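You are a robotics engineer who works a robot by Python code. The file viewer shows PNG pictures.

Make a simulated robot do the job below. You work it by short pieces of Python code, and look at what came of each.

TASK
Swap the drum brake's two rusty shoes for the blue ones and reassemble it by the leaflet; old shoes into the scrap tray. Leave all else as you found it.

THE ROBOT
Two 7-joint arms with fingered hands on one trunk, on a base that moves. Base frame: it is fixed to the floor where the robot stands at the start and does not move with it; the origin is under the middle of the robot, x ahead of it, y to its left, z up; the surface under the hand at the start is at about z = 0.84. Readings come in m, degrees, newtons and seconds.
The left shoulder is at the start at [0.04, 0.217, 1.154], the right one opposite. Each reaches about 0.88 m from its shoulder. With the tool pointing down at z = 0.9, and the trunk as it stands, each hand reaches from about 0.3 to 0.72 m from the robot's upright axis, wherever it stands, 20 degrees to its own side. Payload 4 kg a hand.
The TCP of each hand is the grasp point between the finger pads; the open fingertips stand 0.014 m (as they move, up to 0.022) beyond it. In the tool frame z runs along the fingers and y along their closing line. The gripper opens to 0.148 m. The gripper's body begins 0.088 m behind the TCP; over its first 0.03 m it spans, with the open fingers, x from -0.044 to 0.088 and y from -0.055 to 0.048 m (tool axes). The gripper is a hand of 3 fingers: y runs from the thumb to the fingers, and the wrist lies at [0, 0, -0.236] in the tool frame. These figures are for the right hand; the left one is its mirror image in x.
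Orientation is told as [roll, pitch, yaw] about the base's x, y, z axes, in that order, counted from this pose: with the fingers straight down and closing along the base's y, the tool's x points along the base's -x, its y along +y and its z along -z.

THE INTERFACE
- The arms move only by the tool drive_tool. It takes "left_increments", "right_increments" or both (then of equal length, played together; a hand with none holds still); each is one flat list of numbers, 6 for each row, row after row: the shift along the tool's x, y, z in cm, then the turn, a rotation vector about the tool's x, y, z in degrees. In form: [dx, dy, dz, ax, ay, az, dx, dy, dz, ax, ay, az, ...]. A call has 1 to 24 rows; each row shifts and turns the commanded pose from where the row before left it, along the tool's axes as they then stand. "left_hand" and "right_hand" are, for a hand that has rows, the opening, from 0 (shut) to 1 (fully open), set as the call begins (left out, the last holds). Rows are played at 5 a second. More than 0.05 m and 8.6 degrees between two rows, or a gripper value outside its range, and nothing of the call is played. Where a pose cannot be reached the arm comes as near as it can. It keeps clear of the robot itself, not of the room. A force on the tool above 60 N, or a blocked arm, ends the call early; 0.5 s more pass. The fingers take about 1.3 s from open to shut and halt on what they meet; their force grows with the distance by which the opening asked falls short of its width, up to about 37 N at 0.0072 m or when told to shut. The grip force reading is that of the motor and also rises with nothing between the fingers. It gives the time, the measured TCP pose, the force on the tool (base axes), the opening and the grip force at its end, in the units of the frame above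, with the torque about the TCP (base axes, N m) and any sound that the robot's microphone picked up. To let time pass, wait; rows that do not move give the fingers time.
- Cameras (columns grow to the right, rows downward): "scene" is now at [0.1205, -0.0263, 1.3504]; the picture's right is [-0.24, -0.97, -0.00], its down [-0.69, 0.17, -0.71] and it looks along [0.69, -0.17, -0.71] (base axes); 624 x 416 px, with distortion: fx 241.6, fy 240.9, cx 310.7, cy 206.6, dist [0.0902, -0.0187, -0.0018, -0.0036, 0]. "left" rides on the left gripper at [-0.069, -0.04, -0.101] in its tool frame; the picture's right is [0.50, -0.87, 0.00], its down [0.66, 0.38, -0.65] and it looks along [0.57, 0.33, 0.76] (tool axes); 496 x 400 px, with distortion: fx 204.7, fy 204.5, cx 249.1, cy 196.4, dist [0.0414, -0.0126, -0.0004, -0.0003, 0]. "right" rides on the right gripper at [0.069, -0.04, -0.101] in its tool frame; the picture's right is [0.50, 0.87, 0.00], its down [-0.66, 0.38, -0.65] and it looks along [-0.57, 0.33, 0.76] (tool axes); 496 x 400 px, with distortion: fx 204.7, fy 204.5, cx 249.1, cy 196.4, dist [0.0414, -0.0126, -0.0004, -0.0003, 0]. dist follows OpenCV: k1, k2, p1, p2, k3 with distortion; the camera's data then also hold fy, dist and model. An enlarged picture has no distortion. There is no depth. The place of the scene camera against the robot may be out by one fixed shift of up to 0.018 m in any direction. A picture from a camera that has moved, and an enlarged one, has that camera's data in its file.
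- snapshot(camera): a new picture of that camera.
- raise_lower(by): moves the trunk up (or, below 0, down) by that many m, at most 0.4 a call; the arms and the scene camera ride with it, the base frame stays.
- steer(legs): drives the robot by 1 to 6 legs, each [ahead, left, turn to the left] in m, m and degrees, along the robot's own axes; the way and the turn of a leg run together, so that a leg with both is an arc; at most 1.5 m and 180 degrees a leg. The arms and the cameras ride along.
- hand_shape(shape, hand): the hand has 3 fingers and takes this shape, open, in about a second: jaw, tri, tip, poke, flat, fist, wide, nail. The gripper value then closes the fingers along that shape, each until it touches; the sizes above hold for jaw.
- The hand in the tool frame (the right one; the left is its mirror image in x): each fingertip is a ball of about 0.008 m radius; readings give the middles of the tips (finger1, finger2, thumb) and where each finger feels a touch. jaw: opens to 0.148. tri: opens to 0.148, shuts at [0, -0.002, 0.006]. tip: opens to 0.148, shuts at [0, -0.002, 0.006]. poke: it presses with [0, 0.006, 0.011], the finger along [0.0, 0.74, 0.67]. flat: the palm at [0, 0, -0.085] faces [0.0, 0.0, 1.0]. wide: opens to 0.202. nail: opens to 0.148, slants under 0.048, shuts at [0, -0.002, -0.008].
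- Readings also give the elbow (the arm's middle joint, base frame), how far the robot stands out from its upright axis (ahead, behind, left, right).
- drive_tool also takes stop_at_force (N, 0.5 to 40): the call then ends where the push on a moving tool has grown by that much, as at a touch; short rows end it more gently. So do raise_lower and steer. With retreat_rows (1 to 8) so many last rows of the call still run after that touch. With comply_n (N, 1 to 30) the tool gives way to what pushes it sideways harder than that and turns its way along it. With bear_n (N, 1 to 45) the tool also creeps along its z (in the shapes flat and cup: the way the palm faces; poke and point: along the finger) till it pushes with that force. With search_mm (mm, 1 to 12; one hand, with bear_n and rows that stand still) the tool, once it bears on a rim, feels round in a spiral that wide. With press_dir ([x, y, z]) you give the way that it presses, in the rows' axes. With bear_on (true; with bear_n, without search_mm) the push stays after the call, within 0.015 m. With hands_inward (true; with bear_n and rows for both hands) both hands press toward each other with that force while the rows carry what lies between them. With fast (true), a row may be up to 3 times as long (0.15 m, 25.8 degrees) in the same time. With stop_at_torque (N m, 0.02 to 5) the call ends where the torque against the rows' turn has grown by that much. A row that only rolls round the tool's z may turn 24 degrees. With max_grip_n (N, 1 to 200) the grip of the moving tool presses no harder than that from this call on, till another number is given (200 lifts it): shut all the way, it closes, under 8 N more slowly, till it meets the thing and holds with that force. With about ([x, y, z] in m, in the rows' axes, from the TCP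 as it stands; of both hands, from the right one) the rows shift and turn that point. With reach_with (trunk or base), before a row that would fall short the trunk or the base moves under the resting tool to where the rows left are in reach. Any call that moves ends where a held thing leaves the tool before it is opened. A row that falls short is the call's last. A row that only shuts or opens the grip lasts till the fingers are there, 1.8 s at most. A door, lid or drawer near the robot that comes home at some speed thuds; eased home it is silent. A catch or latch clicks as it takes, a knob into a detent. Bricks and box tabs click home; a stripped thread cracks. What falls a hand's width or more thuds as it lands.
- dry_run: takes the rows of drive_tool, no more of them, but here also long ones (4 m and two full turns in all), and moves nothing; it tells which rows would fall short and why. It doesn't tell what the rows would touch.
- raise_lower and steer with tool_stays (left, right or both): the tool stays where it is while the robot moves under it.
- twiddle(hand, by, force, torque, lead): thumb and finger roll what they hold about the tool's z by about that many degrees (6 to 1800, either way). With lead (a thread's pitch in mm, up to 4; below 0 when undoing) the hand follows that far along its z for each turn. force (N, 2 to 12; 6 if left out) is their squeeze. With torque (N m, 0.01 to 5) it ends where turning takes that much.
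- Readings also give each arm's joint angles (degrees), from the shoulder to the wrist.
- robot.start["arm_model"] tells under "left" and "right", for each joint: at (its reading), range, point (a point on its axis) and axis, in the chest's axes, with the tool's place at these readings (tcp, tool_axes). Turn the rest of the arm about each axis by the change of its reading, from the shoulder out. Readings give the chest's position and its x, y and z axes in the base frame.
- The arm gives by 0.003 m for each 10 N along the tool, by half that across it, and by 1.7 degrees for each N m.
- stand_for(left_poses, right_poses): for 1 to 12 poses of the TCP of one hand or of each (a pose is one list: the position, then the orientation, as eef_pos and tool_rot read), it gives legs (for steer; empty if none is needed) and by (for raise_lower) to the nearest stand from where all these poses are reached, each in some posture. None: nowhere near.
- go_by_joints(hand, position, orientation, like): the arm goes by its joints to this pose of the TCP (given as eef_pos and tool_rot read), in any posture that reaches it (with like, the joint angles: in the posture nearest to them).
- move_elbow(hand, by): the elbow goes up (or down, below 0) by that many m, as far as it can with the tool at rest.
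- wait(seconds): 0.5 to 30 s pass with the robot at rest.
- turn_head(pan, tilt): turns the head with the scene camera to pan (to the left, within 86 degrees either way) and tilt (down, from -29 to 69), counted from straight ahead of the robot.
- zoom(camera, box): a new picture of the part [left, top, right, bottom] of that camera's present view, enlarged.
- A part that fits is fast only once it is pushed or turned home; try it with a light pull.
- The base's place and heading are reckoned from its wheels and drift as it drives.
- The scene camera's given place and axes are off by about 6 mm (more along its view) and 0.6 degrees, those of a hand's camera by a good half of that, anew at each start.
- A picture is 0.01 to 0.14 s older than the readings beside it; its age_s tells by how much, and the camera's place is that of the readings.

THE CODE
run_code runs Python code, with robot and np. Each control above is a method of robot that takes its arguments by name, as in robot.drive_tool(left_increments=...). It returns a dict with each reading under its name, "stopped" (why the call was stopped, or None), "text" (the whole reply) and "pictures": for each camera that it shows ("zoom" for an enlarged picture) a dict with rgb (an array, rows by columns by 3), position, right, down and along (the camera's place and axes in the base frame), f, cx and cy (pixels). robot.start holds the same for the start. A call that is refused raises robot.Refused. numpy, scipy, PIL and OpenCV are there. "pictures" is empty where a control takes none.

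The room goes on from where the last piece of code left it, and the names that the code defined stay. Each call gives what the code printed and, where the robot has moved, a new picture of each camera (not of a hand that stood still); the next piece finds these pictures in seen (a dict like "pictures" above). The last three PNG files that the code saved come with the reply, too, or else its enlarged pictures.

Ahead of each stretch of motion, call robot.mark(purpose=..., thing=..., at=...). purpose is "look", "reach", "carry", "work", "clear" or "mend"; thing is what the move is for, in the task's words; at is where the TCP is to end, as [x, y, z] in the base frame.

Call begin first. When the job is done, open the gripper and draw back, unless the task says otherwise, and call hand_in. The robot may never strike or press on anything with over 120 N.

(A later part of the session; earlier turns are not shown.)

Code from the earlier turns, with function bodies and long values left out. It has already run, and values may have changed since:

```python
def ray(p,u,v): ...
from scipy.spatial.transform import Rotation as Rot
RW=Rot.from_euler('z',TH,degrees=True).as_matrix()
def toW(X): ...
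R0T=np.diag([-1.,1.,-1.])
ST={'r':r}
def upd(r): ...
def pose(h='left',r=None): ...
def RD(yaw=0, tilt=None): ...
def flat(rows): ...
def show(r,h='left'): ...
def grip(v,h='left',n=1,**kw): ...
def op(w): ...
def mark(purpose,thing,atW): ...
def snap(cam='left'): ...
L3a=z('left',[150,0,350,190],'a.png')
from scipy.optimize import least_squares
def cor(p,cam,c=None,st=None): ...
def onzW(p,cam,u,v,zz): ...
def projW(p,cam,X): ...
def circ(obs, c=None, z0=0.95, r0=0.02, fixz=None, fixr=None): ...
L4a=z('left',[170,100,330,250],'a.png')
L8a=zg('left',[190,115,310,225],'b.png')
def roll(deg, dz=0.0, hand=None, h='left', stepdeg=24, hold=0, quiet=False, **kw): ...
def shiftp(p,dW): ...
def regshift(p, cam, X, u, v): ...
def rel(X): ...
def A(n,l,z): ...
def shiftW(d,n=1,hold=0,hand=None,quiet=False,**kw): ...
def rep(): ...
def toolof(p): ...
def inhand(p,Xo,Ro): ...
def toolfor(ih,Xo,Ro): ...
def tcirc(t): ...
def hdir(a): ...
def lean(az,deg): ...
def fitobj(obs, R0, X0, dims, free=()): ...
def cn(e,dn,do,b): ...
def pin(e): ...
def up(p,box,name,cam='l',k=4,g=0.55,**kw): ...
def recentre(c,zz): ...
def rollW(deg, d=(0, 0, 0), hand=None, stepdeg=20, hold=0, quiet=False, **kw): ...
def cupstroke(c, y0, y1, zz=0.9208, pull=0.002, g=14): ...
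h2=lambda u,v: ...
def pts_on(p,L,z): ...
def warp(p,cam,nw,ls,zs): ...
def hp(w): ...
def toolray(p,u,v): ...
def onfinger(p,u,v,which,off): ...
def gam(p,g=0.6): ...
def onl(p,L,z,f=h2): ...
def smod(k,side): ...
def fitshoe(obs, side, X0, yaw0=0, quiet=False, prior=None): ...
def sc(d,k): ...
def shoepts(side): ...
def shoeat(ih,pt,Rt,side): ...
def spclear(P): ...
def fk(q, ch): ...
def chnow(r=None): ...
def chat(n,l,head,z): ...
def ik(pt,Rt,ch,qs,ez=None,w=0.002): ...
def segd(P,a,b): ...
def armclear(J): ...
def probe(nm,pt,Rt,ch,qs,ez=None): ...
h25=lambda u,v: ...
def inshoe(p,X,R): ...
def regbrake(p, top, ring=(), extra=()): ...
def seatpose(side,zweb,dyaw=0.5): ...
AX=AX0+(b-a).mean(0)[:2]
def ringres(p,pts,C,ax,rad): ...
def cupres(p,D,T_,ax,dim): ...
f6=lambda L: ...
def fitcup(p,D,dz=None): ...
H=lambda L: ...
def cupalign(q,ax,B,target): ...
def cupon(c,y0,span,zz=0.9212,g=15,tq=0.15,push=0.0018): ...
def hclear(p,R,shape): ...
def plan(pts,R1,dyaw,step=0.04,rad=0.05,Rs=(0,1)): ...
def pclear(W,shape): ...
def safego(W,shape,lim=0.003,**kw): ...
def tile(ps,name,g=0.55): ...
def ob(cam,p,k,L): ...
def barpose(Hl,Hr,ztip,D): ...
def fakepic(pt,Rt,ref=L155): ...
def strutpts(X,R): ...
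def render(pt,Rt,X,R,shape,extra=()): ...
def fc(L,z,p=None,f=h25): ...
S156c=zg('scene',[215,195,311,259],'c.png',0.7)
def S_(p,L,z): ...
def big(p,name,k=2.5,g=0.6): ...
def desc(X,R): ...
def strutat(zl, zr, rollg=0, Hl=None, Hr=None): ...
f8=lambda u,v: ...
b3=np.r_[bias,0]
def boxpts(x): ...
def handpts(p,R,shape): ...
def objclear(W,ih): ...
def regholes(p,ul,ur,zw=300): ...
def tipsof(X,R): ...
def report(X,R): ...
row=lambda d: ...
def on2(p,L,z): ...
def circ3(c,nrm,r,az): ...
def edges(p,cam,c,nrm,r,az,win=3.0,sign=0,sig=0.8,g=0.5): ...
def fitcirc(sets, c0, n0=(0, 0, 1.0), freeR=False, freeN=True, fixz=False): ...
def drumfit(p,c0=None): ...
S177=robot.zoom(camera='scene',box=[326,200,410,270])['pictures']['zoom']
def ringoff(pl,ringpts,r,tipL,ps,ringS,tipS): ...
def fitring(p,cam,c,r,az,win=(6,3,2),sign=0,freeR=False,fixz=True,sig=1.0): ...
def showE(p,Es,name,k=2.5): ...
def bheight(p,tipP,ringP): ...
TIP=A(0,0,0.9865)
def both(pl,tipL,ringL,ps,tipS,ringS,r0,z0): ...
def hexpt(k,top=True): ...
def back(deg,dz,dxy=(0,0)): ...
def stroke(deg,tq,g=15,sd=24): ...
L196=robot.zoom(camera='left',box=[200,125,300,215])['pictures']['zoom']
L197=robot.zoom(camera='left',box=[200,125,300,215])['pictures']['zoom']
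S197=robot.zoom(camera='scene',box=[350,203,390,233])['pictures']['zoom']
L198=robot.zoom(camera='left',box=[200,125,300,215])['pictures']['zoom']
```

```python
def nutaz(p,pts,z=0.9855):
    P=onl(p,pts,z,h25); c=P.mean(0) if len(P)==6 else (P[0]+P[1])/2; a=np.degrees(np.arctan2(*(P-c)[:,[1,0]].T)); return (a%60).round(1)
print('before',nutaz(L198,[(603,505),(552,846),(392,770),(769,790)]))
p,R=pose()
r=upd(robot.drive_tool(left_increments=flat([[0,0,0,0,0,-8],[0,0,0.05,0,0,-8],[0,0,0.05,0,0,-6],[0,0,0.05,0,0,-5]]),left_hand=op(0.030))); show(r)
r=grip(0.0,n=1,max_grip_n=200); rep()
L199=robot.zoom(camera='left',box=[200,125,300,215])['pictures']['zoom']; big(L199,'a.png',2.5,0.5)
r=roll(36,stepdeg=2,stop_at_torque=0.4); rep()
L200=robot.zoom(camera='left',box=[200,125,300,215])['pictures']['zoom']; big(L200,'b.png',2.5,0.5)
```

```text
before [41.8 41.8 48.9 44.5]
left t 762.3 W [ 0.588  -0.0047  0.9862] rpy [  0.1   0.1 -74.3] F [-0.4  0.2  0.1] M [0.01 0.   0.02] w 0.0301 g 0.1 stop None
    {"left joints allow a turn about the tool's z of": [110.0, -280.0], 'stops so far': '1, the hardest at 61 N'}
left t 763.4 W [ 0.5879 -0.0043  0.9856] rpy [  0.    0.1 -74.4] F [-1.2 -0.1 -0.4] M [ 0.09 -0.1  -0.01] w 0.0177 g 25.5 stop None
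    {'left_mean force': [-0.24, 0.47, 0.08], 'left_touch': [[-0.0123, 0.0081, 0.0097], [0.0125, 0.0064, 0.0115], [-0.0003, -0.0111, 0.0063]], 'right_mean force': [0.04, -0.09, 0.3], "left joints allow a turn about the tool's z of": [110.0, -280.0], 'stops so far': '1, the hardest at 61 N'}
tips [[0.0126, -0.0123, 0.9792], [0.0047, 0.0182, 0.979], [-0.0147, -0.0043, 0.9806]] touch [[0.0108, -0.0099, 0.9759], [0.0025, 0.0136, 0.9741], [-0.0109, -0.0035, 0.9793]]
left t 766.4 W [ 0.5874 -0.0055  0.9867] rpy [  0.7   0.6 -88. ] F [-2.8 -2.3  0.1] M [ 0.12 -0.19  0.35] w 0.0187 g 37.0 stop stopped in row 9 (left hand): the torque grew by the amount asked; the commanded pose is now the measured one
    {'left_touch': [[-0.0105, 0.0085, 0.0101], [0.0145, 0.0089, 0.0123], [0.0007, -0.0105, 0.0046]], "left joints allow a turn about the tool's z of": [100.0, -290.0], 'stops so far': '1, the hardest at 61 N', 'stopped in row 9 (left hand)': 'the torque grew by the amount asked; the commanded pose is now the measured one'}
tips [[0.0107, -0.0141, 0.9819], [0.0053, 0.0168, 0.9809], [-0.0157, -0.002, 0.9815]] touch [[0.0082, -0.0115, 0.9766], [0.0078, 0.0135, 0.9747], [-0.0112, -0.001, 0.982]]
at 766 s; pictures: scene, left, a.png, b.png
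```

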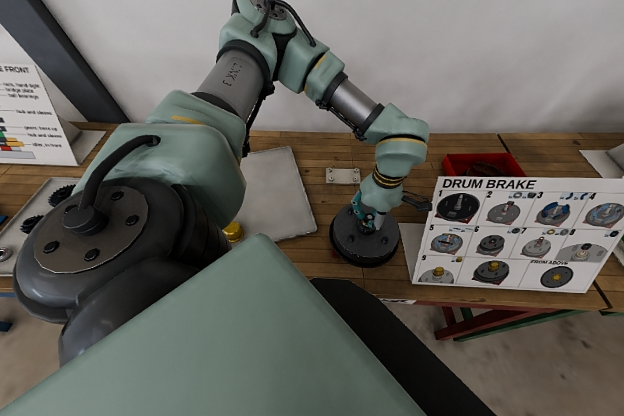

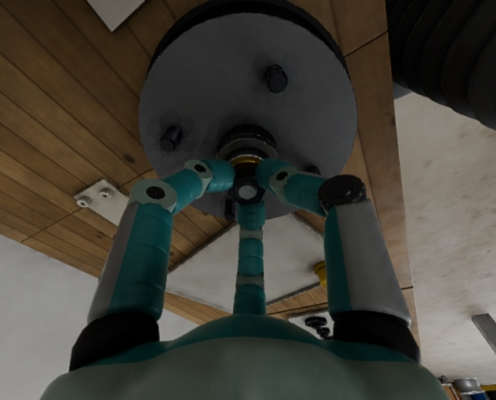

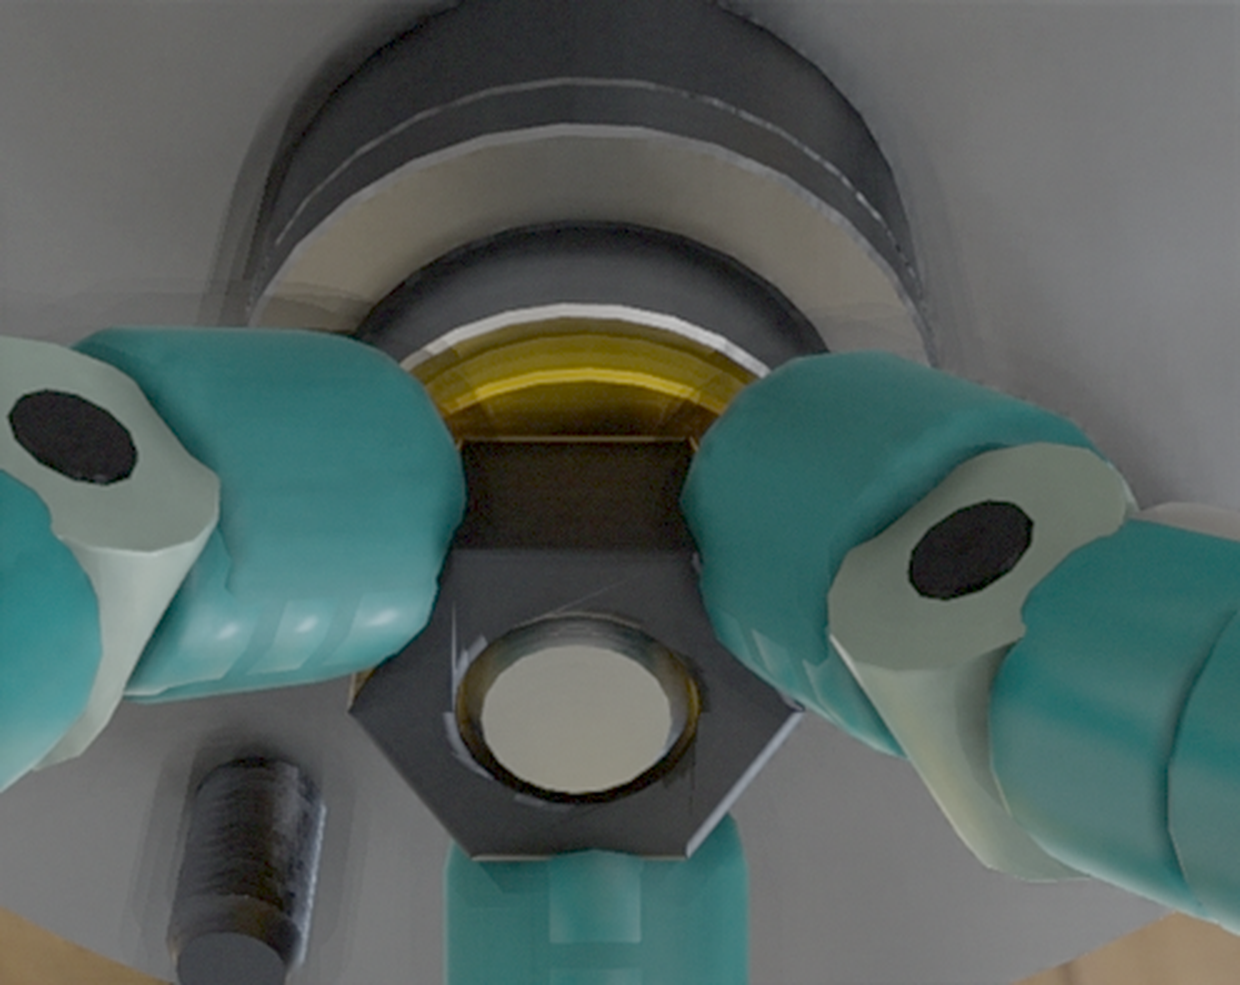

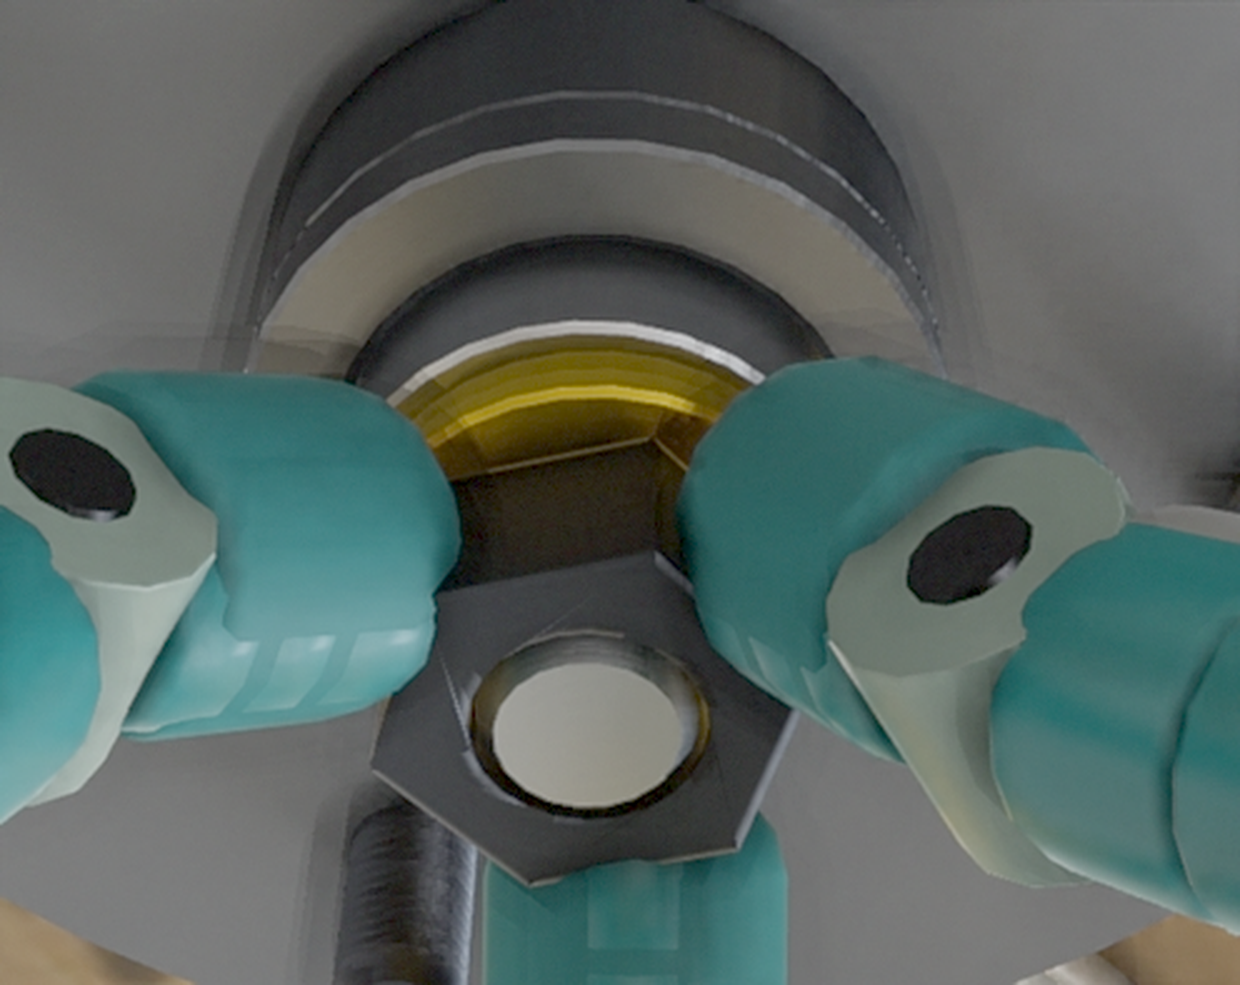

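```python
def edgeaz(p,a,b,z=0.9855):
    P=onl(p,[a,b],z,h25); return round(np.degrees(np.arctan2(*(P[1]-P[0])[[1,0]]))%60,1)
print(edgeaz(L198,(603,505),(552,846)),edgeaz(L198,(392,770),(769,790)))
print(edgeaz(L199,(349,711),(805,710)),edgeaz(L199,(472,859),(688,858)))
print(edgeaz(L200,(656,551),(531,887)),edgeaz(L200,(371,768),(740,850)) , edgeaz(L200,(531,887),(740,850)))
def nutz(p,tipc,corners):
    q=shiftp(p,regshift(p,'l',TIP,*h25(*tipc)))
    zs=np.linspace(0.982,0.989,141); e=[np.linalg.norm(onl(q,corners,z,h25).mean(0)[:2]-AX) for z in zs]; return zs[np.argmin(e)],min(e)
print('old',nutz(L8a,(570,689),[(377,684),(763,679),(461,551),(668,546),(485,809),(669,804)]))
print('now',nutz(L199,(577,720),[(349,711),(805,710),(452,548),(700,549),(472,859),(688,858)]))
print(ST['r']['text'][-400:])
```

```text
41.8 15.0
45.6 45.8
45.6 15.2 45.7
old (np.float64(0.9859), np.float64(4.8630518184278886e-05))
now (np.float64(0.9857), np.float64(4.014866047346846e-05))
, 0.014]
robot x, y, heading: [0.1804, 0.0684, -67.7]
stands out: [0.478, 0.276, 0.528, 0.602]
chest position: [0.1804, 0.0655, 1.3207]
chest axes: [[0.378, -0.9258, -0.0036], [0.9258, 0.378, 0.0013], [0.0002, -0.0038, 1.0]]
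head pan, tilt: [47.9, 54.0]
stops so far: 1, the hardest at 61 N
stopped in row 9 (left hand): the torque grew by the amount asked; the commanded pose is now the measured one
at 766 s; pictures: none, as the robot has not moved
```

```python
mark('clear','hex nut',A(0,0,1.02))
r=upd(robot.drive_tool(left_increments=flat([[0,0,-0.03,0,0,-5],[0,0,-0.05,0,0,-4]]),left_hand=op(0.060))); show(r); rep()
cap=np.array([0.5987,0.3800]); hov=np.r_[cap,0.903]
mark('reach','dust cap',np.r_[cap,0.869])
W=plan([A(0,0,1.0),A(0.002,0.010,1.022),np.array([0.60,0.27,1.0]),np.r_[cap,0.95],hov],RD(-60),20,step=0.035,rad=0.02,Rs=(0.15,0.9))
r=safego(W,'jaw68',0.003,hold=1); rep()
L201=robot.zoom(camera='left',box=[180,110,320,230])['pictures']['zoom']; big(L201,'a.png',2.5,0.6)
S201=robot.zoom(camera='scene',box=[348,205,390,237])['pictures']['zoom']; big(S201,'b.png',2,0.5)
```

```text
left t 767.4 W [ 0.5882 -0.0035  0.9871] rpy [  0.5   0.3 -79.4] F [ 0.7 -0.2  0.2] M [-0.03 -0.07  0.03] w 0.0509 g 0.1 stop None
    {"left joints allow a turn about the tool's z of": [110.0, -280.0], 'stops so far': '1, the hardest at 61 N'}
tips [[0.0227, -0.0231, 0.9817], [0.0095, 0.0325, 0.9819], [-0.0342, -0.0069, 0.9809]] touch []
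clear (array([0.0234, 0.0539]), array([1, 0]), 15)
left t 771.3 W [0.6002 0.3806 0.9027] rpy [ -0.2  -0.2 -60.3] F [-0.4  0.5  0.6] M [-0.   -0.02 -0.02] w 0.0601 g 0.1 stop None
    {"left joints allow a turn about the tool's z of": [80.0, -310.0], 'stops so far': '1, the hardest at 61 N'}
tips [[0.0446, 0.3659, 0.8962], [0.0116, 0.423, 0.8966], [-0.0201, 0.3668, 0.8966]] touch []
at 771 s; pictures: scene, left, a.png, b.png
```

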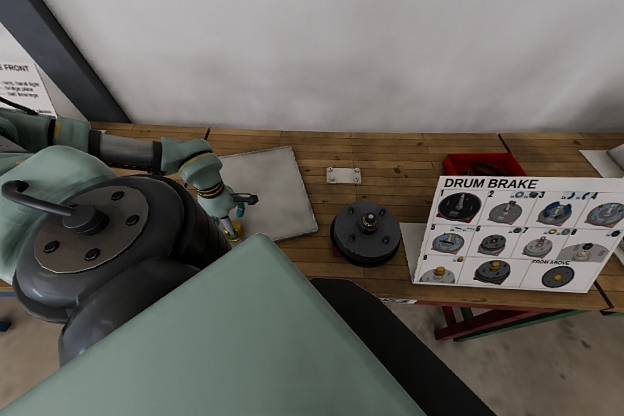

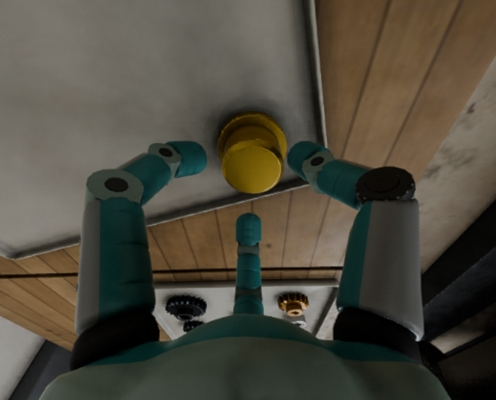

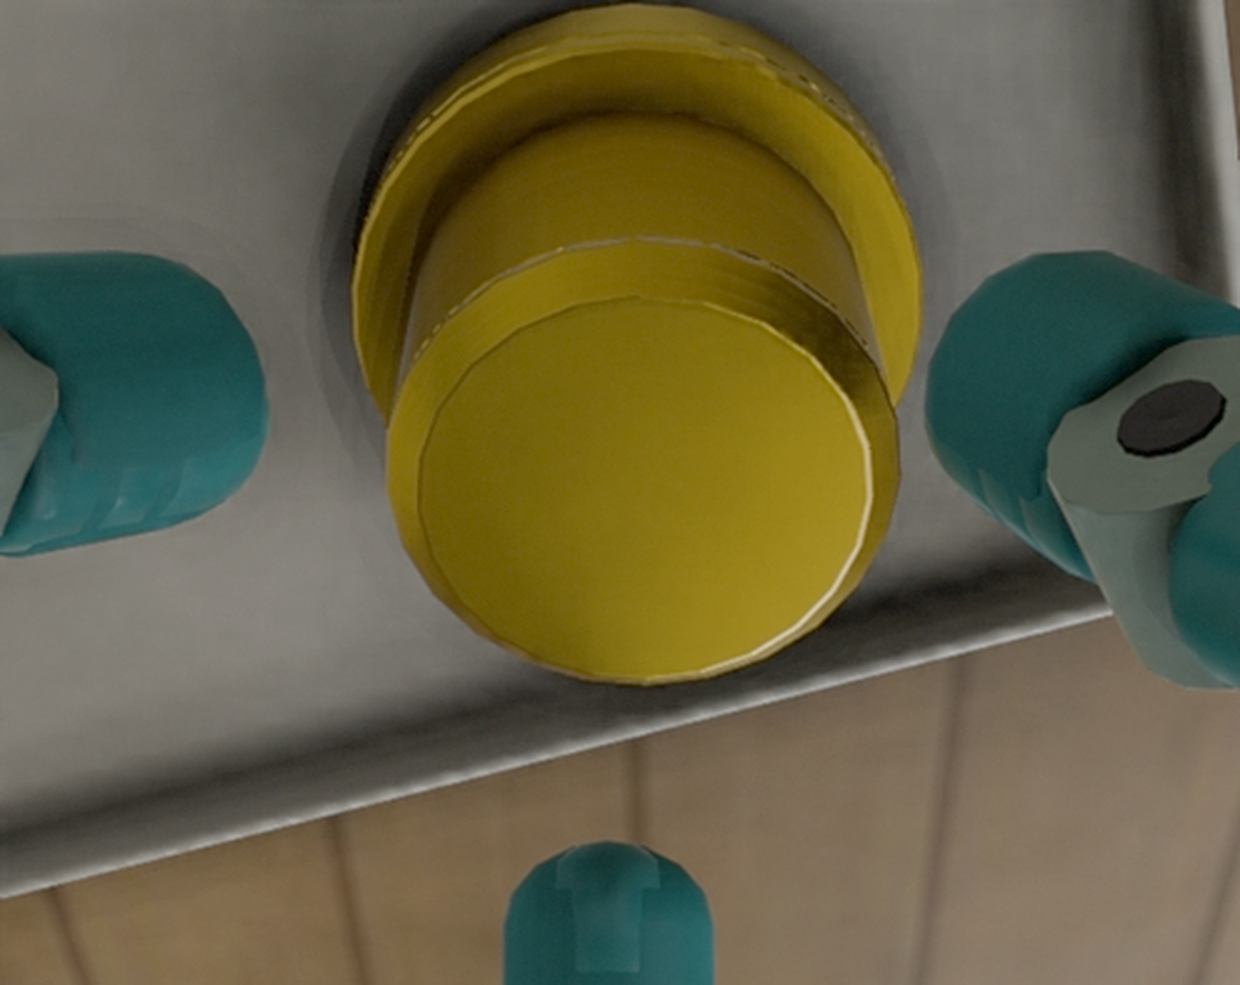

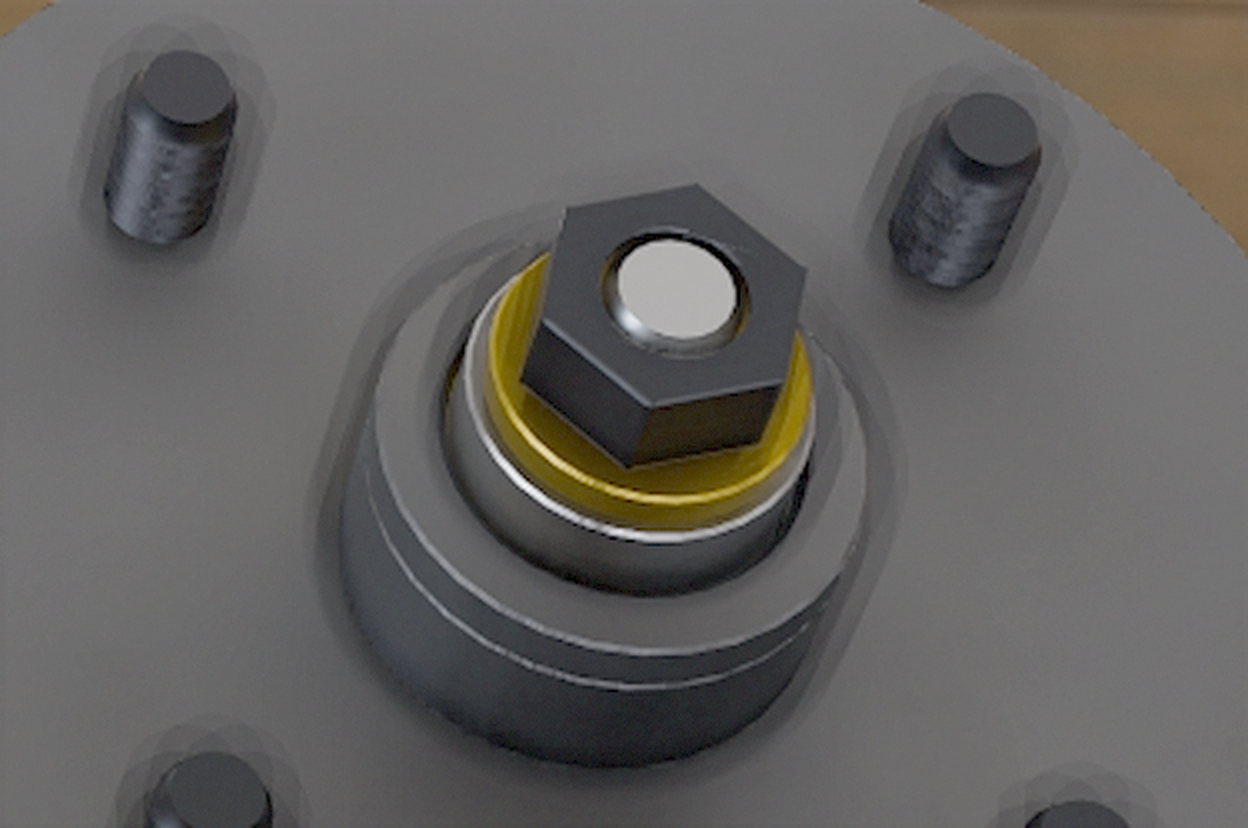

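```python
p0,R0=toolof(L201); print(p0)
bot=fc([(635,3),(540,20),(730,20),(450,75),(820,72)],0.8435,L201); print('bottom',bot)
C=lambda L,**k: circ([('l',L201,[h25(*uv) for uv in L])],**k)
topP=[(420,490),(873,490),(640,296),(645,683),(480,355),(805,352),(490,638),(805,635)]
Sq=shiftp(S156c,-b3)
t=circ([('l',L201,[h25(*uv) for uv in topP]),('s',Sq,[(67,212),(154,205),(113,175),(108,246)])],z0=0.88); print('top',t)
c=t['c']
print('flange',C([(352,290),(921,290),(635,32),(430,115),(845,115),(380,410),(900,395)],c=c,z0=0.85))
print('root',C([(640,112),(520,145),(760,143),(440,220),(835,215)],c=c,fixr=0.0224,z0=0.85))
print('shoulder',C([(386,470),(900,470),(640,238),(470,297),(810,295)],c=c,z0=0.875))
print((c-p0[:2])*1000,(bot['c']-p0[:2])*1000)
big(L3a,'a.png',2); big(L4a,'b.png',2); print(toolof(L3a)[0],toolof(L4a)[0])
```

```text
[0.6006 0.3808 0.9014]
bottom {'z': 0.8435, 'r': np.float64(0.0277), 'c': array([0.5967, 0.3764]), 'rms': np.float64(0.04)}
top {'z': np.float64(0.884), 'r': np.float64(0.0198), 'c': array([0.5963, 0.3788]), 'rms': np.float64(0.46)}
flange {'z': np.float64(0.8491), 'r': np.float64(0.0292), 'c': array([0.5963, 0.3788]), 'rms': np.float64(0.24)}
root {'z': np.float64(0.8502), 'r': 0.0224, 'c': array([0.5963, 0.3788]), 'rms': np.float64(0.23)}
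shoulder {'z': np.float64(0.8794), 'r': np.float64(0.0229), 'c': array([0.5963, 0.3788]), 'rms': np.float64(0.27)}
[-4.3683 -2.0257] [-3.9171 -4.4227]
[ 0.5829 -0.0045  1.0506] [ 0.5871 -0.0091  0.9757]
at 771 s; pictures: a.png, b.png
```

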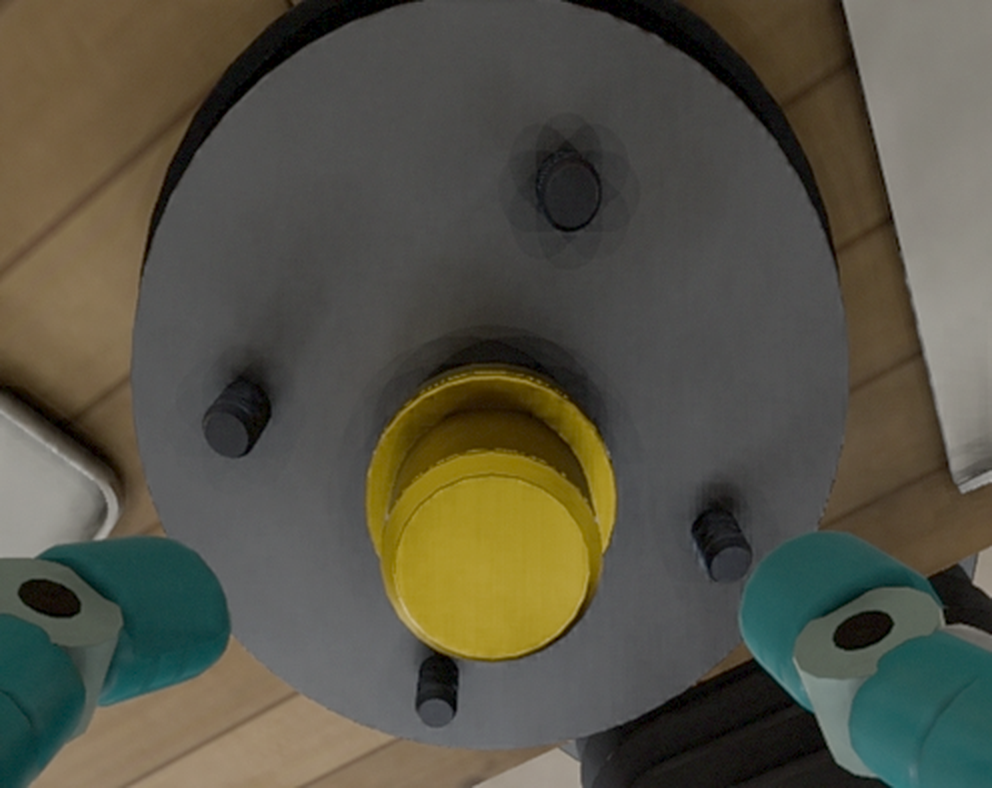

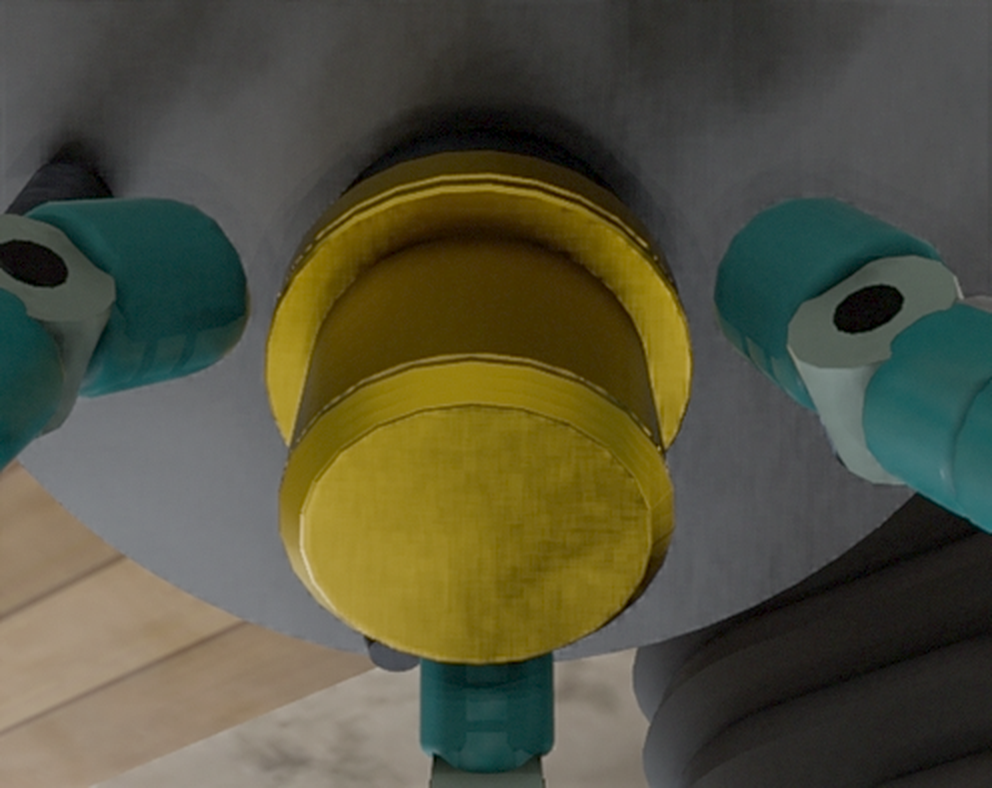

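```python
dr=circ([('l',L3a,[h2(*uv) for uv in [(132,370),(848,370),(490,748),(190,150),(790,150),(250,655),(730,655),(330,32),(650,30)]])],fixr=0.0871,z0=0.934); print('old drum',dr)
tp=circ([('l',L3a,[h2(*uv) for uv in [(394,570),(590,570),(492,475),(492,659),(423,503),(561,503),(423,635),(561,635)]])],c=dr['c'],z0=0.99); print('old cap top',tp,'above face',tp['z']-dr['z'])
p,R=pose(); dz=0.869-0.9025
r=upd(robot.drive_tool(left_increments=flat([row([-0.0042,-0.0027,dz*0.25]),row([0,0,dz*0.3]),row([0,0,dz*0.25]),row([0,0,dz*0.2]),[0]*6]),stop_at_force=3)); show(r); rep()
if not r['stopped']:
    r=grip(0.0,n=1,max_grip_n=5); rep()
    r=grip(0.0,n=2,max_grip_n=200); rep()
    mark('carry','dust cap',A(0,0,0.9755))
    r=shiftW([0,0,0.02],n=2,hold=1); rep()
    L202=robot.zoom(camera='left',box=[180,115,320,235])['pictures']['zoom']; big(L202,'a.png',2.5,0.6)
```

```text
old drum {'z': np.float64(0.9339), 'r': 0.0871, 'c': array([ 0.5899, -0.0103]), 'rms': np.float64(0.57)}
old cap top {'z': np.float64(0.9951), 'r': np.float64(0.0193), 'c': array([ 0.5899, -0.0103]), 'rms': np.float64(0.17)} above face 0.06120000000000003
left t 773.1 W [0.5952 0.3762 0.8689] rpy [ -0.2  -0.1 -60.3] F [ 0.1 -0.2 -0.2] M [ 0.02 -0.01 -0.01] w 0.0601 g 0.1 stop None
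    {"left joints allow a turn about the tool's z of": [90.0, -270.0], 'stops so far': '1, the hardest at 61 N'}
tips [[0.0396, 0.3615, 0.8624], [0.0066, 0.4185, 0.8629], [-0.025, 0.3624, 0.8628]] touch []
left t 775.1 W [0.5952 0.3759 0.869 ] rpy [  0.   -0.3 -60.2] F [0.7 0.9 3.2] M [ 0.03 -0.06 -0.02] w 0.0431 g 5.2 stop None
    {'left_mean force': [0.18, -0.17, 0.71], 'left_touch': [[-0.023, 0.0141, 0.0132], [0.0252, 0.0123, 0.0126], [-0.0003, -0.0225, 0.0049]], 'right_mean force': [-0.11, -0.08, 0.08], "left joints allow a turn about the tool's z of": [90.0, -270.0], 'stops so far': '1, the hardest at 61 N'}
tips [[0.0314, 0.3655, 0.8626], [0.0076, 0.41, 0.8629], [-0.0173, 0.3658, 0.8642]] touch [[0.0307, 0.367, 0.8559], [0.0052, 0.4079, 0.8563], [-0.0123, 0.3685, 0.8641]]
left t 775.9 W [0.5956 0.3757 0.8695] rpy [  0.1  -0.4 -60.3] F [ 0.6 -1.1  3.4] M [ 0.07 -0.09 -0.05] w 0.0431 g 37.1 stop None
    {'left_mean force': [0.26, -0.15, 3.87], 'left_touch': [[-0.023, 0.016, 0.0144], [0.0263, 0.0141, 0.0142], [0.0, -0.0227, 0.007]], 'right_mean force': [-0.06, -0.03, -0.06], "left joints allow a turn about the tool's z of": [90.0, -270.0], 'stops so far': '1, the hardest at 61 N'}
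tips [[0.0324, 0.3668, 0.8633], [0.0063, 0.4105, 0.8629], [-0.0144, 0.3673, 0.8653]] touch [[0.0328, 0.3676, 0.8553], [0.0067, 0.4095, 0.8551], [-0.0123, 0.3684, 0.8625]]
left t 776.8 W [0.5955 0.3766 0.8886] rpy [ -0.1  -0.3 -60.2] F [-0.1 -0.7 -1.3] M [0.02 0.01 0.02] w 0.0431 g 36.9 stop None
    {'left_touch': [[-0.0215, 0.0163, 0.0142], [0.026, 0.0139, 0.0141], [0.0, -0.0229, 0.008]], "left joints allow a turn about the tool's z of": [90.0, -310.0], 'stops so far': '1, the hardest at 61 N'}
tips [[0.0331, 0.3672, 0.8828], [0.0062, 0.4114, 0.882], [-0.0149, 0.368, 0.8848]] touch [[0.0322, 0.37, 0.8745], [0.0065, 0.41, 0.8743], [-0.0125, 0.3692, 0.8806]]
at 777 s; pictures: scene, left, a.png
```

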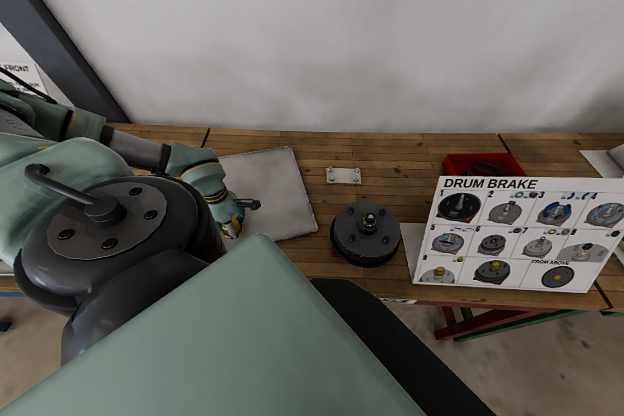

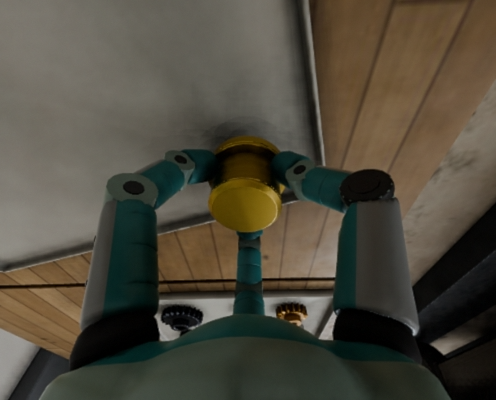

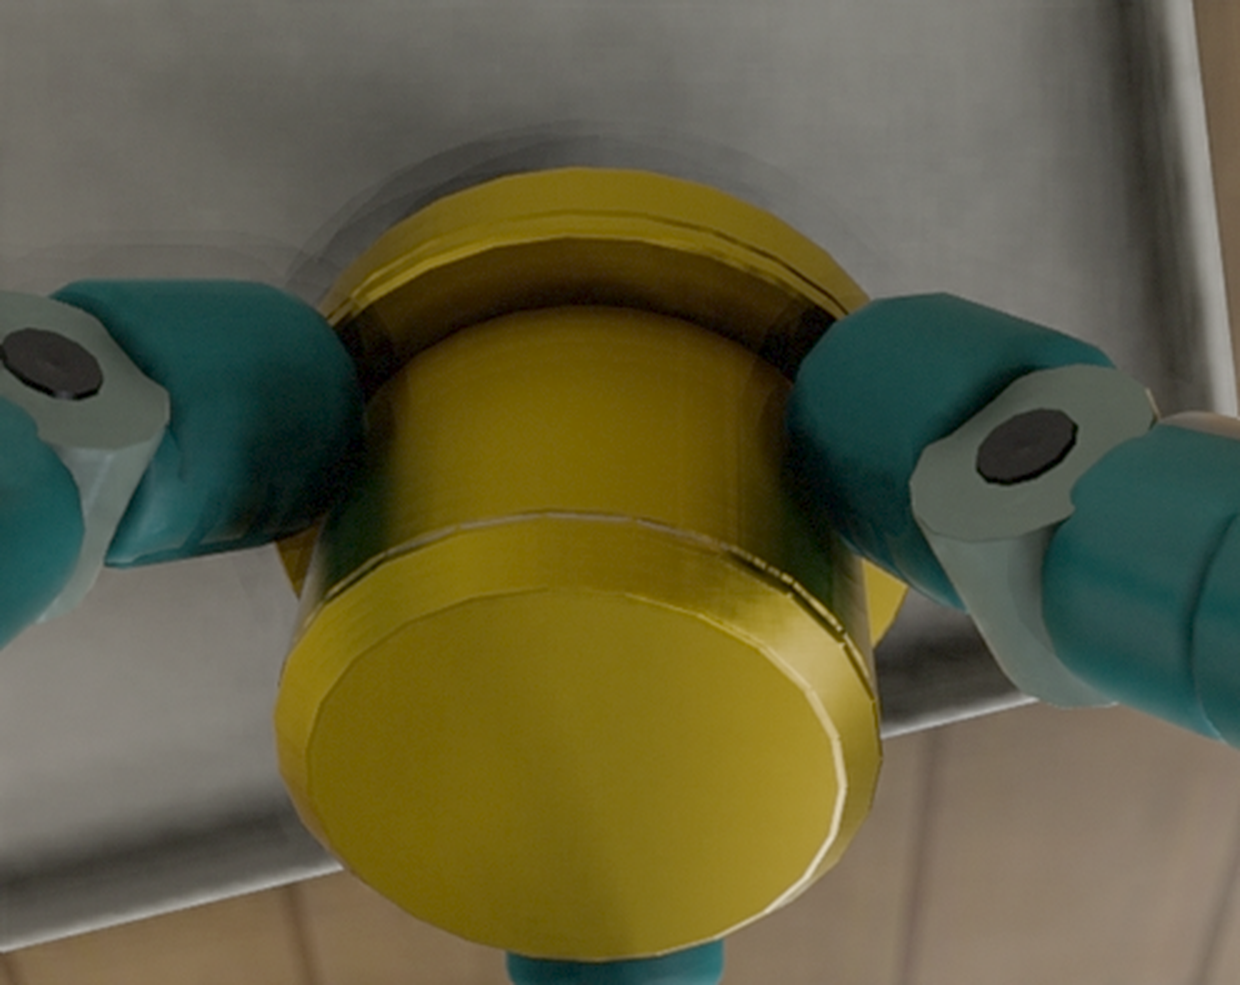

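```python
def fitrings(obs,geo,c0,n0=(0,0,1.),freeN=True,freegeo=()):
    # obs: (pic,cam,ring name,[(u,v)]); geo: name->[dz,r]
    def f(x):
        nrm=np.array(n0,float)+(np.r_[x[3:5],0] if freeN else 0); nrm/=np.linalg.norm(nrm); g={k:list(v) for k,v in geo.items()}
        for i,(k,j) in enumerate(freegeo): g[k][j]+=x[5+i]
        out=[]
        for p,cam,k,L in obs:
            cc=x[:3]+nrm*g[k][0]
            for u,v in L:
                o,d=ray(cor(p,cam),u,v); o=toW(o); d=toW(d); t=((cc-o)@nrm)/(d@nrm); out.append((np.linalg.norm(o+t*d-cc)-g[k][1])*1000)
        return out+list(x[3:5]*1e-3)+list(x[5:]*20)
    s_=least_squares(f,np.r_[c0,0,0,np.zeros(len(freegeo))],x_scale=[.001]*3+[.01]*2+[.001]*len(freegeo)); x=s_.x
    nrm=np.array(n0,float)+(np.r_[x[3:5],0] if freeN else 0); g={k:list(v) for k,v in geo.items()}
    for i,(k,j) in enumerate(freegeo): g[k][j]=round(g[k][j]+x[5+i],4)
    return x[:3],nrm/np.linalg.norm(nrm),g,np.sqrt(np.mean(s_.fun**2)).round(2)
H=lambda L,f=h25:[f(*uv) for uv in L]
GEO={'top':[0,0.0195],'sh':[-0.004,0.0226],'root':[-0.030,0.0226],'fl':[-0.033,0.029],'bot':[-0.042,0.0288]}
o1=[(L201,'l','top',H(topP)),(L201,'l','sh',H([(386,470),(900,470),(640,238),(470,297),(810,295)])),(L201,'l','root',H([(640,112),(520,145),(760,143),(440,220),(835,215)])),(L201,'l','fl',H([(352,290),(921,290),(635,32),(430,115),(845,115),(380,410),(900,395)])),(L201,'l','bot',H([(635,3),(540,20),(730,20),(450,75),(820,72)]))]
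c,nrm,GEO1,e=fitrings(o1,GEO,[0.596,0.378,0.8855],freeN=False,freegeo=[('top',1),('sh',0),('root',0),('fl',0),('fl',1),('bot',0)]); print(c,GEO1,e)
o2=[(L202,'l','top',H([(307,760),(846,775),(578,589),(590,958),(390,637),(765,642),(400,915),(770,912)])),(L202,'l','sh',H([(276,720),(882,750),(575,513),(380,558),(770,572)])),(L202,'l','root',H([(595,305),(470,325),(720,335),(390,378)])),(L202,'l','fl',H([(595,212),(440,247),(760,255),(350,303),(850,312),(297,590),(880,635)])),(L202,'l','bot',H([(600,167),(470,190),(730,195),(370,262),(830,265)]))]
p0,R0=toolof(L202); c,nrm,_,e=fitrings(o2,GEO1,p0+[0,0,0.017]); print('top centre in tool',R0.T@(c-p0),'tilt deg (bench)',np.degrees(nrm[:2]),'tool',np.degrees(-R0[:2,2]),e)
Rc=Rot.align_vectors([nrm],[[0,0,1.]])[0].as_matrix(); IHC=inhand(L202,c+nrm*GEO1['bot'][0],Rc); print('bottom centre in tool',IHC[0])
```

```text
[0.5965 0.3779 0.8853] {'top': [0, np.float64(0.0198)], 'sh': [np.float64(-0.0044), 0.0226], 'root': [np.float64(-0.0317), 0.0226], 'fl': [np.float64(-0.0343), np.float64(0.0289)], 'bot': [np.float64(-0.0425), 0.0288]} 0.17
top centre in tool [ 0.0023  0.003  -0.0176] tilt deg (bench) [2.4304 1.7092] tool [0.0416 0.4056] 0.32
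bottom centre in tool [0.0023 0.001  0.0249]
at 777 s; pictures: none, as the robot has not moved
```

```python
pt,Rt=toolfor(IHC,A(0,0,0.963),np.eye(3)); print(rel(pt),Rot.from_matrix(Rt@R0T).as_euler('xyz',degrees=True))
p,R=pose()
W=plan([p+[0,-0.008,0.06],np.array([0.594,0.12,1.035]),pt+[0,0.004,0.047],pt+[0,0,0.02],pt],Rt,0,step=0.03,rad=0.018,Rs=(0.1,0.7))
print([rel(w[0]).round(3).tolist() for w in W[-7:]])
r=safego(W,'jaw68',0.004,hold=2); rep()
L203=snap('left'); L203z=robot.zoom(camera='left',box=[180,100,320,235])['pictures']['zoom']; big(L203z,'a.png',2.5,0.5)
S203=robot.zoom(camera='scene',box=[343,200,397,245])['pictures']['zoom']; big(S203,'b.png',2,0.5)
```

```text
[-0.0007 -0.0031  0.9878] [  2.7221  -0.0564 -60.1922]
[[0.005, 0.114, 1.035], [0.004, 0.086, 1.035], [0.002, 0.057, 1.035], [0.001, 0.028, 1.035], [-0.001, 0.002, 1.028], [-0.001, -0.003, 1.001], [-0.001, -0.003, 0.988]]
clear (array([0.0215, 0.0269]), array([17, 17]), 18)
left t 781.8 W [ 0.5876 -0.0085  0.9858] rpy [  2.4  -0.1 -60.2] F [-0.1  0.2 -0.7] M [-0.05 -0.03  0.01] w 0.0426 g 36.9 stop None
    {'left_mean force': [0.37, 0.32, -0.43], 'left_touch': [[-0.0211, 0.0177, 0.0141], [0.0273, 0.013, 0.0144], [0.0006, -0.0231, 0.0079]], 'right_mean force': [0.1, -0.06, 0.13], "left joints allow a turn about the tool's z of": [130.0, -260.0], 'stops so far': '1, the hardest at 61 N'}
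tips [[0.0258, -0.0175, 0.9805], [-0.0017, 0.0262, 0.9813], [-0.0227, -0.017, 0.9809]] touch [[0.0258, -0.0137, 0.9725], [-0.0023, 0.026, 0.9719], [-0.0206, -0.0153, 0.9769]]
at 782 s; pictures: scene, left, a.png, b.png
```

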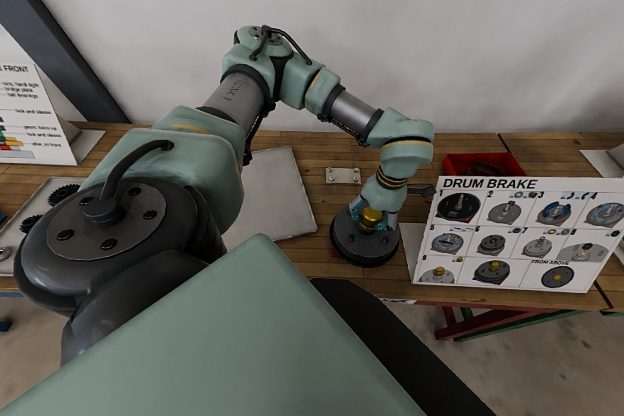

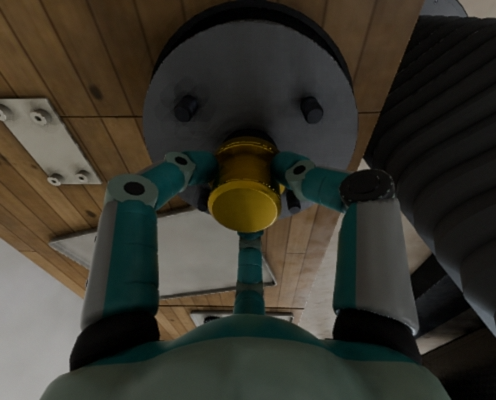

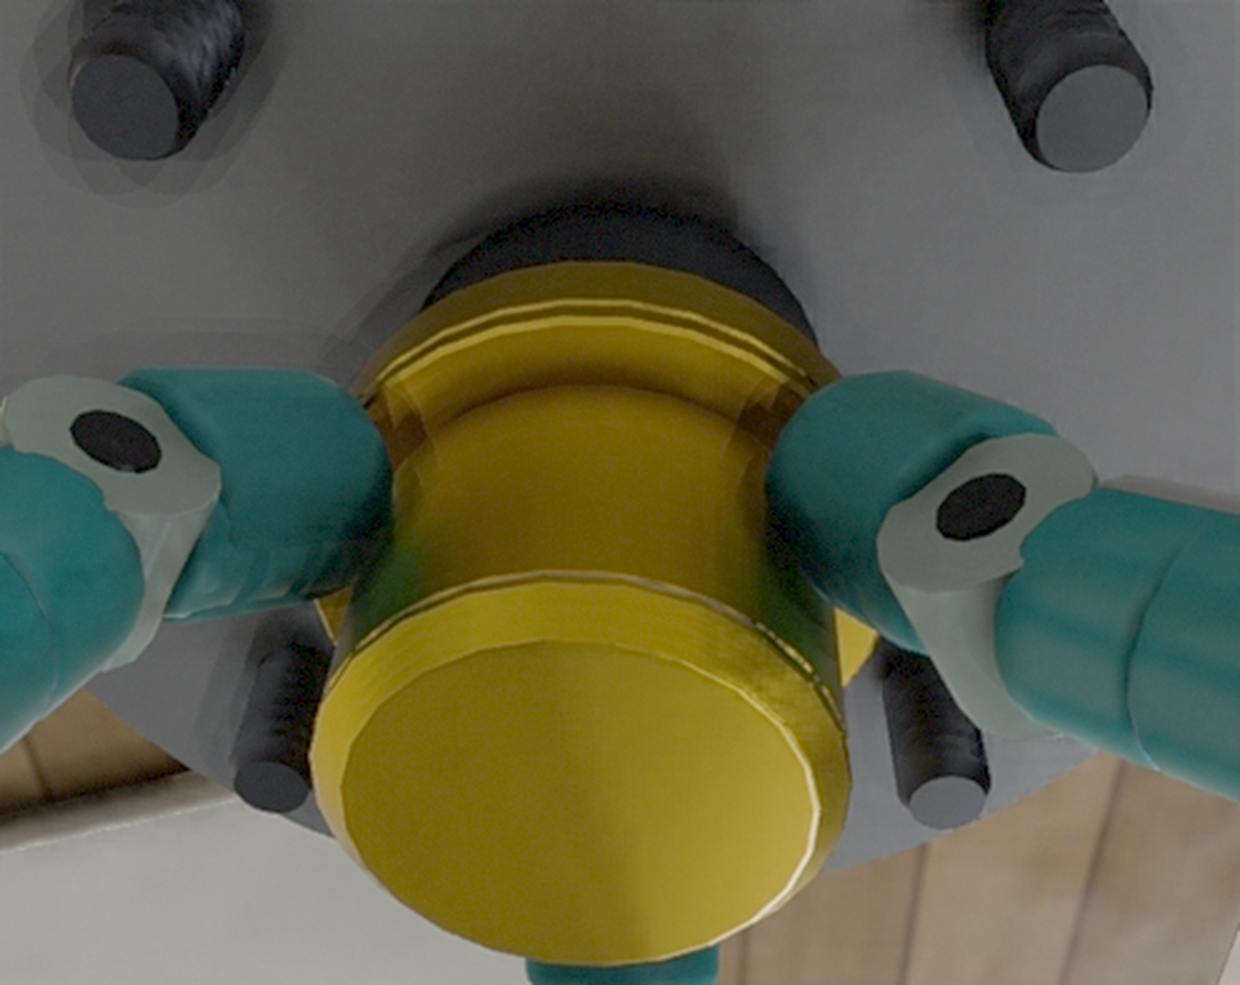

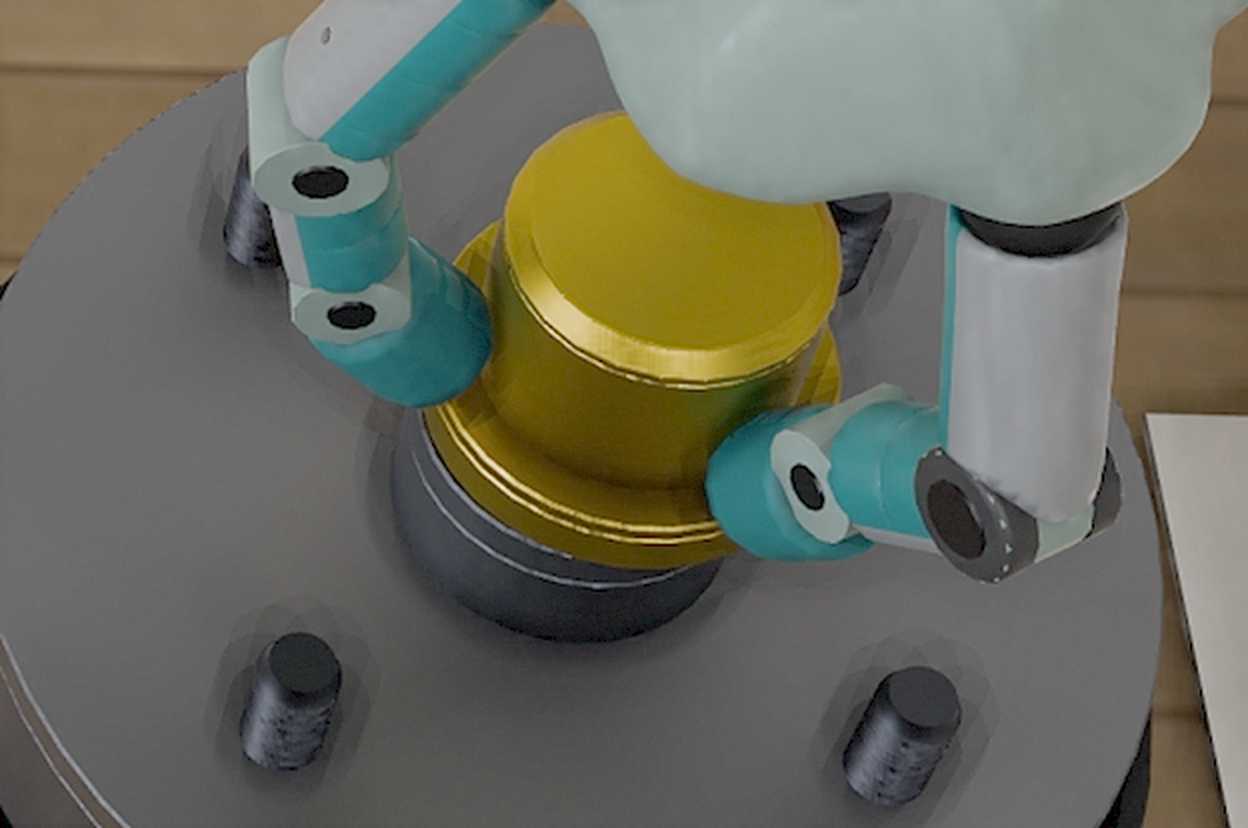

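```python
q177=shiftp(S177,regshift(S177,'s',TIP,*h2(657,198)))
STUD=np.array([onzW(q177,'s',*h2(*uv),0.9582) for uv in [(432,106),(802,125),(447,429),(848,452)]]); print(rel(STUD),rel(STUD.mean(0)))
STUD=STUD-(STUD.mean(0)-A(0,0,0.9582))
def regpts(p,cam,X,UV):
    f=lambda x:(projW(shiftp(p,x),cam,X)-np.array(UV)).ravel().tolist()+list(x*(300 if cam=='l' else 1500))
    s_=least_squares(f,np.zeros(3),x_scale=0.001); print(cam,(s_.x*1000).round(1),s_.fun[:-3].round(1)); return shiftp(p,s_.x)
ql=regpts(L203z,'l',STUD[[1,3,0,2]],H([(125,106),(1091,118),(271,785),(947,801)]))
qs_=regpts(S203,'s',STUD[[2,3]],H([(303,663),(922,698)],h2))
oL=[(ql,'l','top',H([(342,795),(820,808),(580,641),(590,962),(415,684),(747,688),(425,925),(750,922)])),(ql,'l','sh',H([(312,760),(851,785),(578,572),(405,612),(750,622)])),(ql,'l','root',H([(595,386),(485,404),(705,412),(420,445)])),(ql,'l','fl',H([(595,300),(460,331),(742,337),(378,382),(820,388),(335,640),(850,675)])),(ql,'l','bot',H([(600,260),(485,281),(715,285),(395,344),(803,347)]))]
oS=[(qs_,'s','top',H([(530,215),(560,285),(620,335),(690,350),(770,330),(822,270),(565,140)],h2)),(qs_,'s','bot',H([(425,420),(470,492),(550,548),(650,568),(725,556)],h2)),(qs_,'s','fl',H([(445,425),(520,500),(650,541),(470,240),(840,380)],h2))]
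for o in (oL,oL+oS):
    c,nrm,_,e=fitrings(o,GEO1,A(0,0,1.005)); b=c+nrm*GEO1['bot'][0]; print('bottom',rel(b),'tilt',np.degrees(nrm[:2]),e)
print(rel(toolof(ql)[0]))
```

```text
[[ 0.0414  0.0427  0.9582]
 [ 0.0407 -0.0422  0.9582]
 [-0.0431  0.0429  0.9582]
 [-0.044  -0.0423  0.9582]] [-0.0012  0.0003  0.9582]
l [-1.   0.6  1. ] [ 1.6  0.3  0.2 -1.5 -0.8  1.1 -1.7  0.7]
s [ 1.7 -0.6  1.3] [-0.7 -0.7  1.1 -0.6]
bottom [ 0.0002 -0.0014  0.962 ] tilt [0.2371 0.823 ] 0.35
bottom [ 0.0002 -0.0031  0.9645] tilt [0.2098 0.533 ] 0.59
[-0.0005 -0.0049  0.9872]
at 782 s; pictures: none, as the robot has not moved
```

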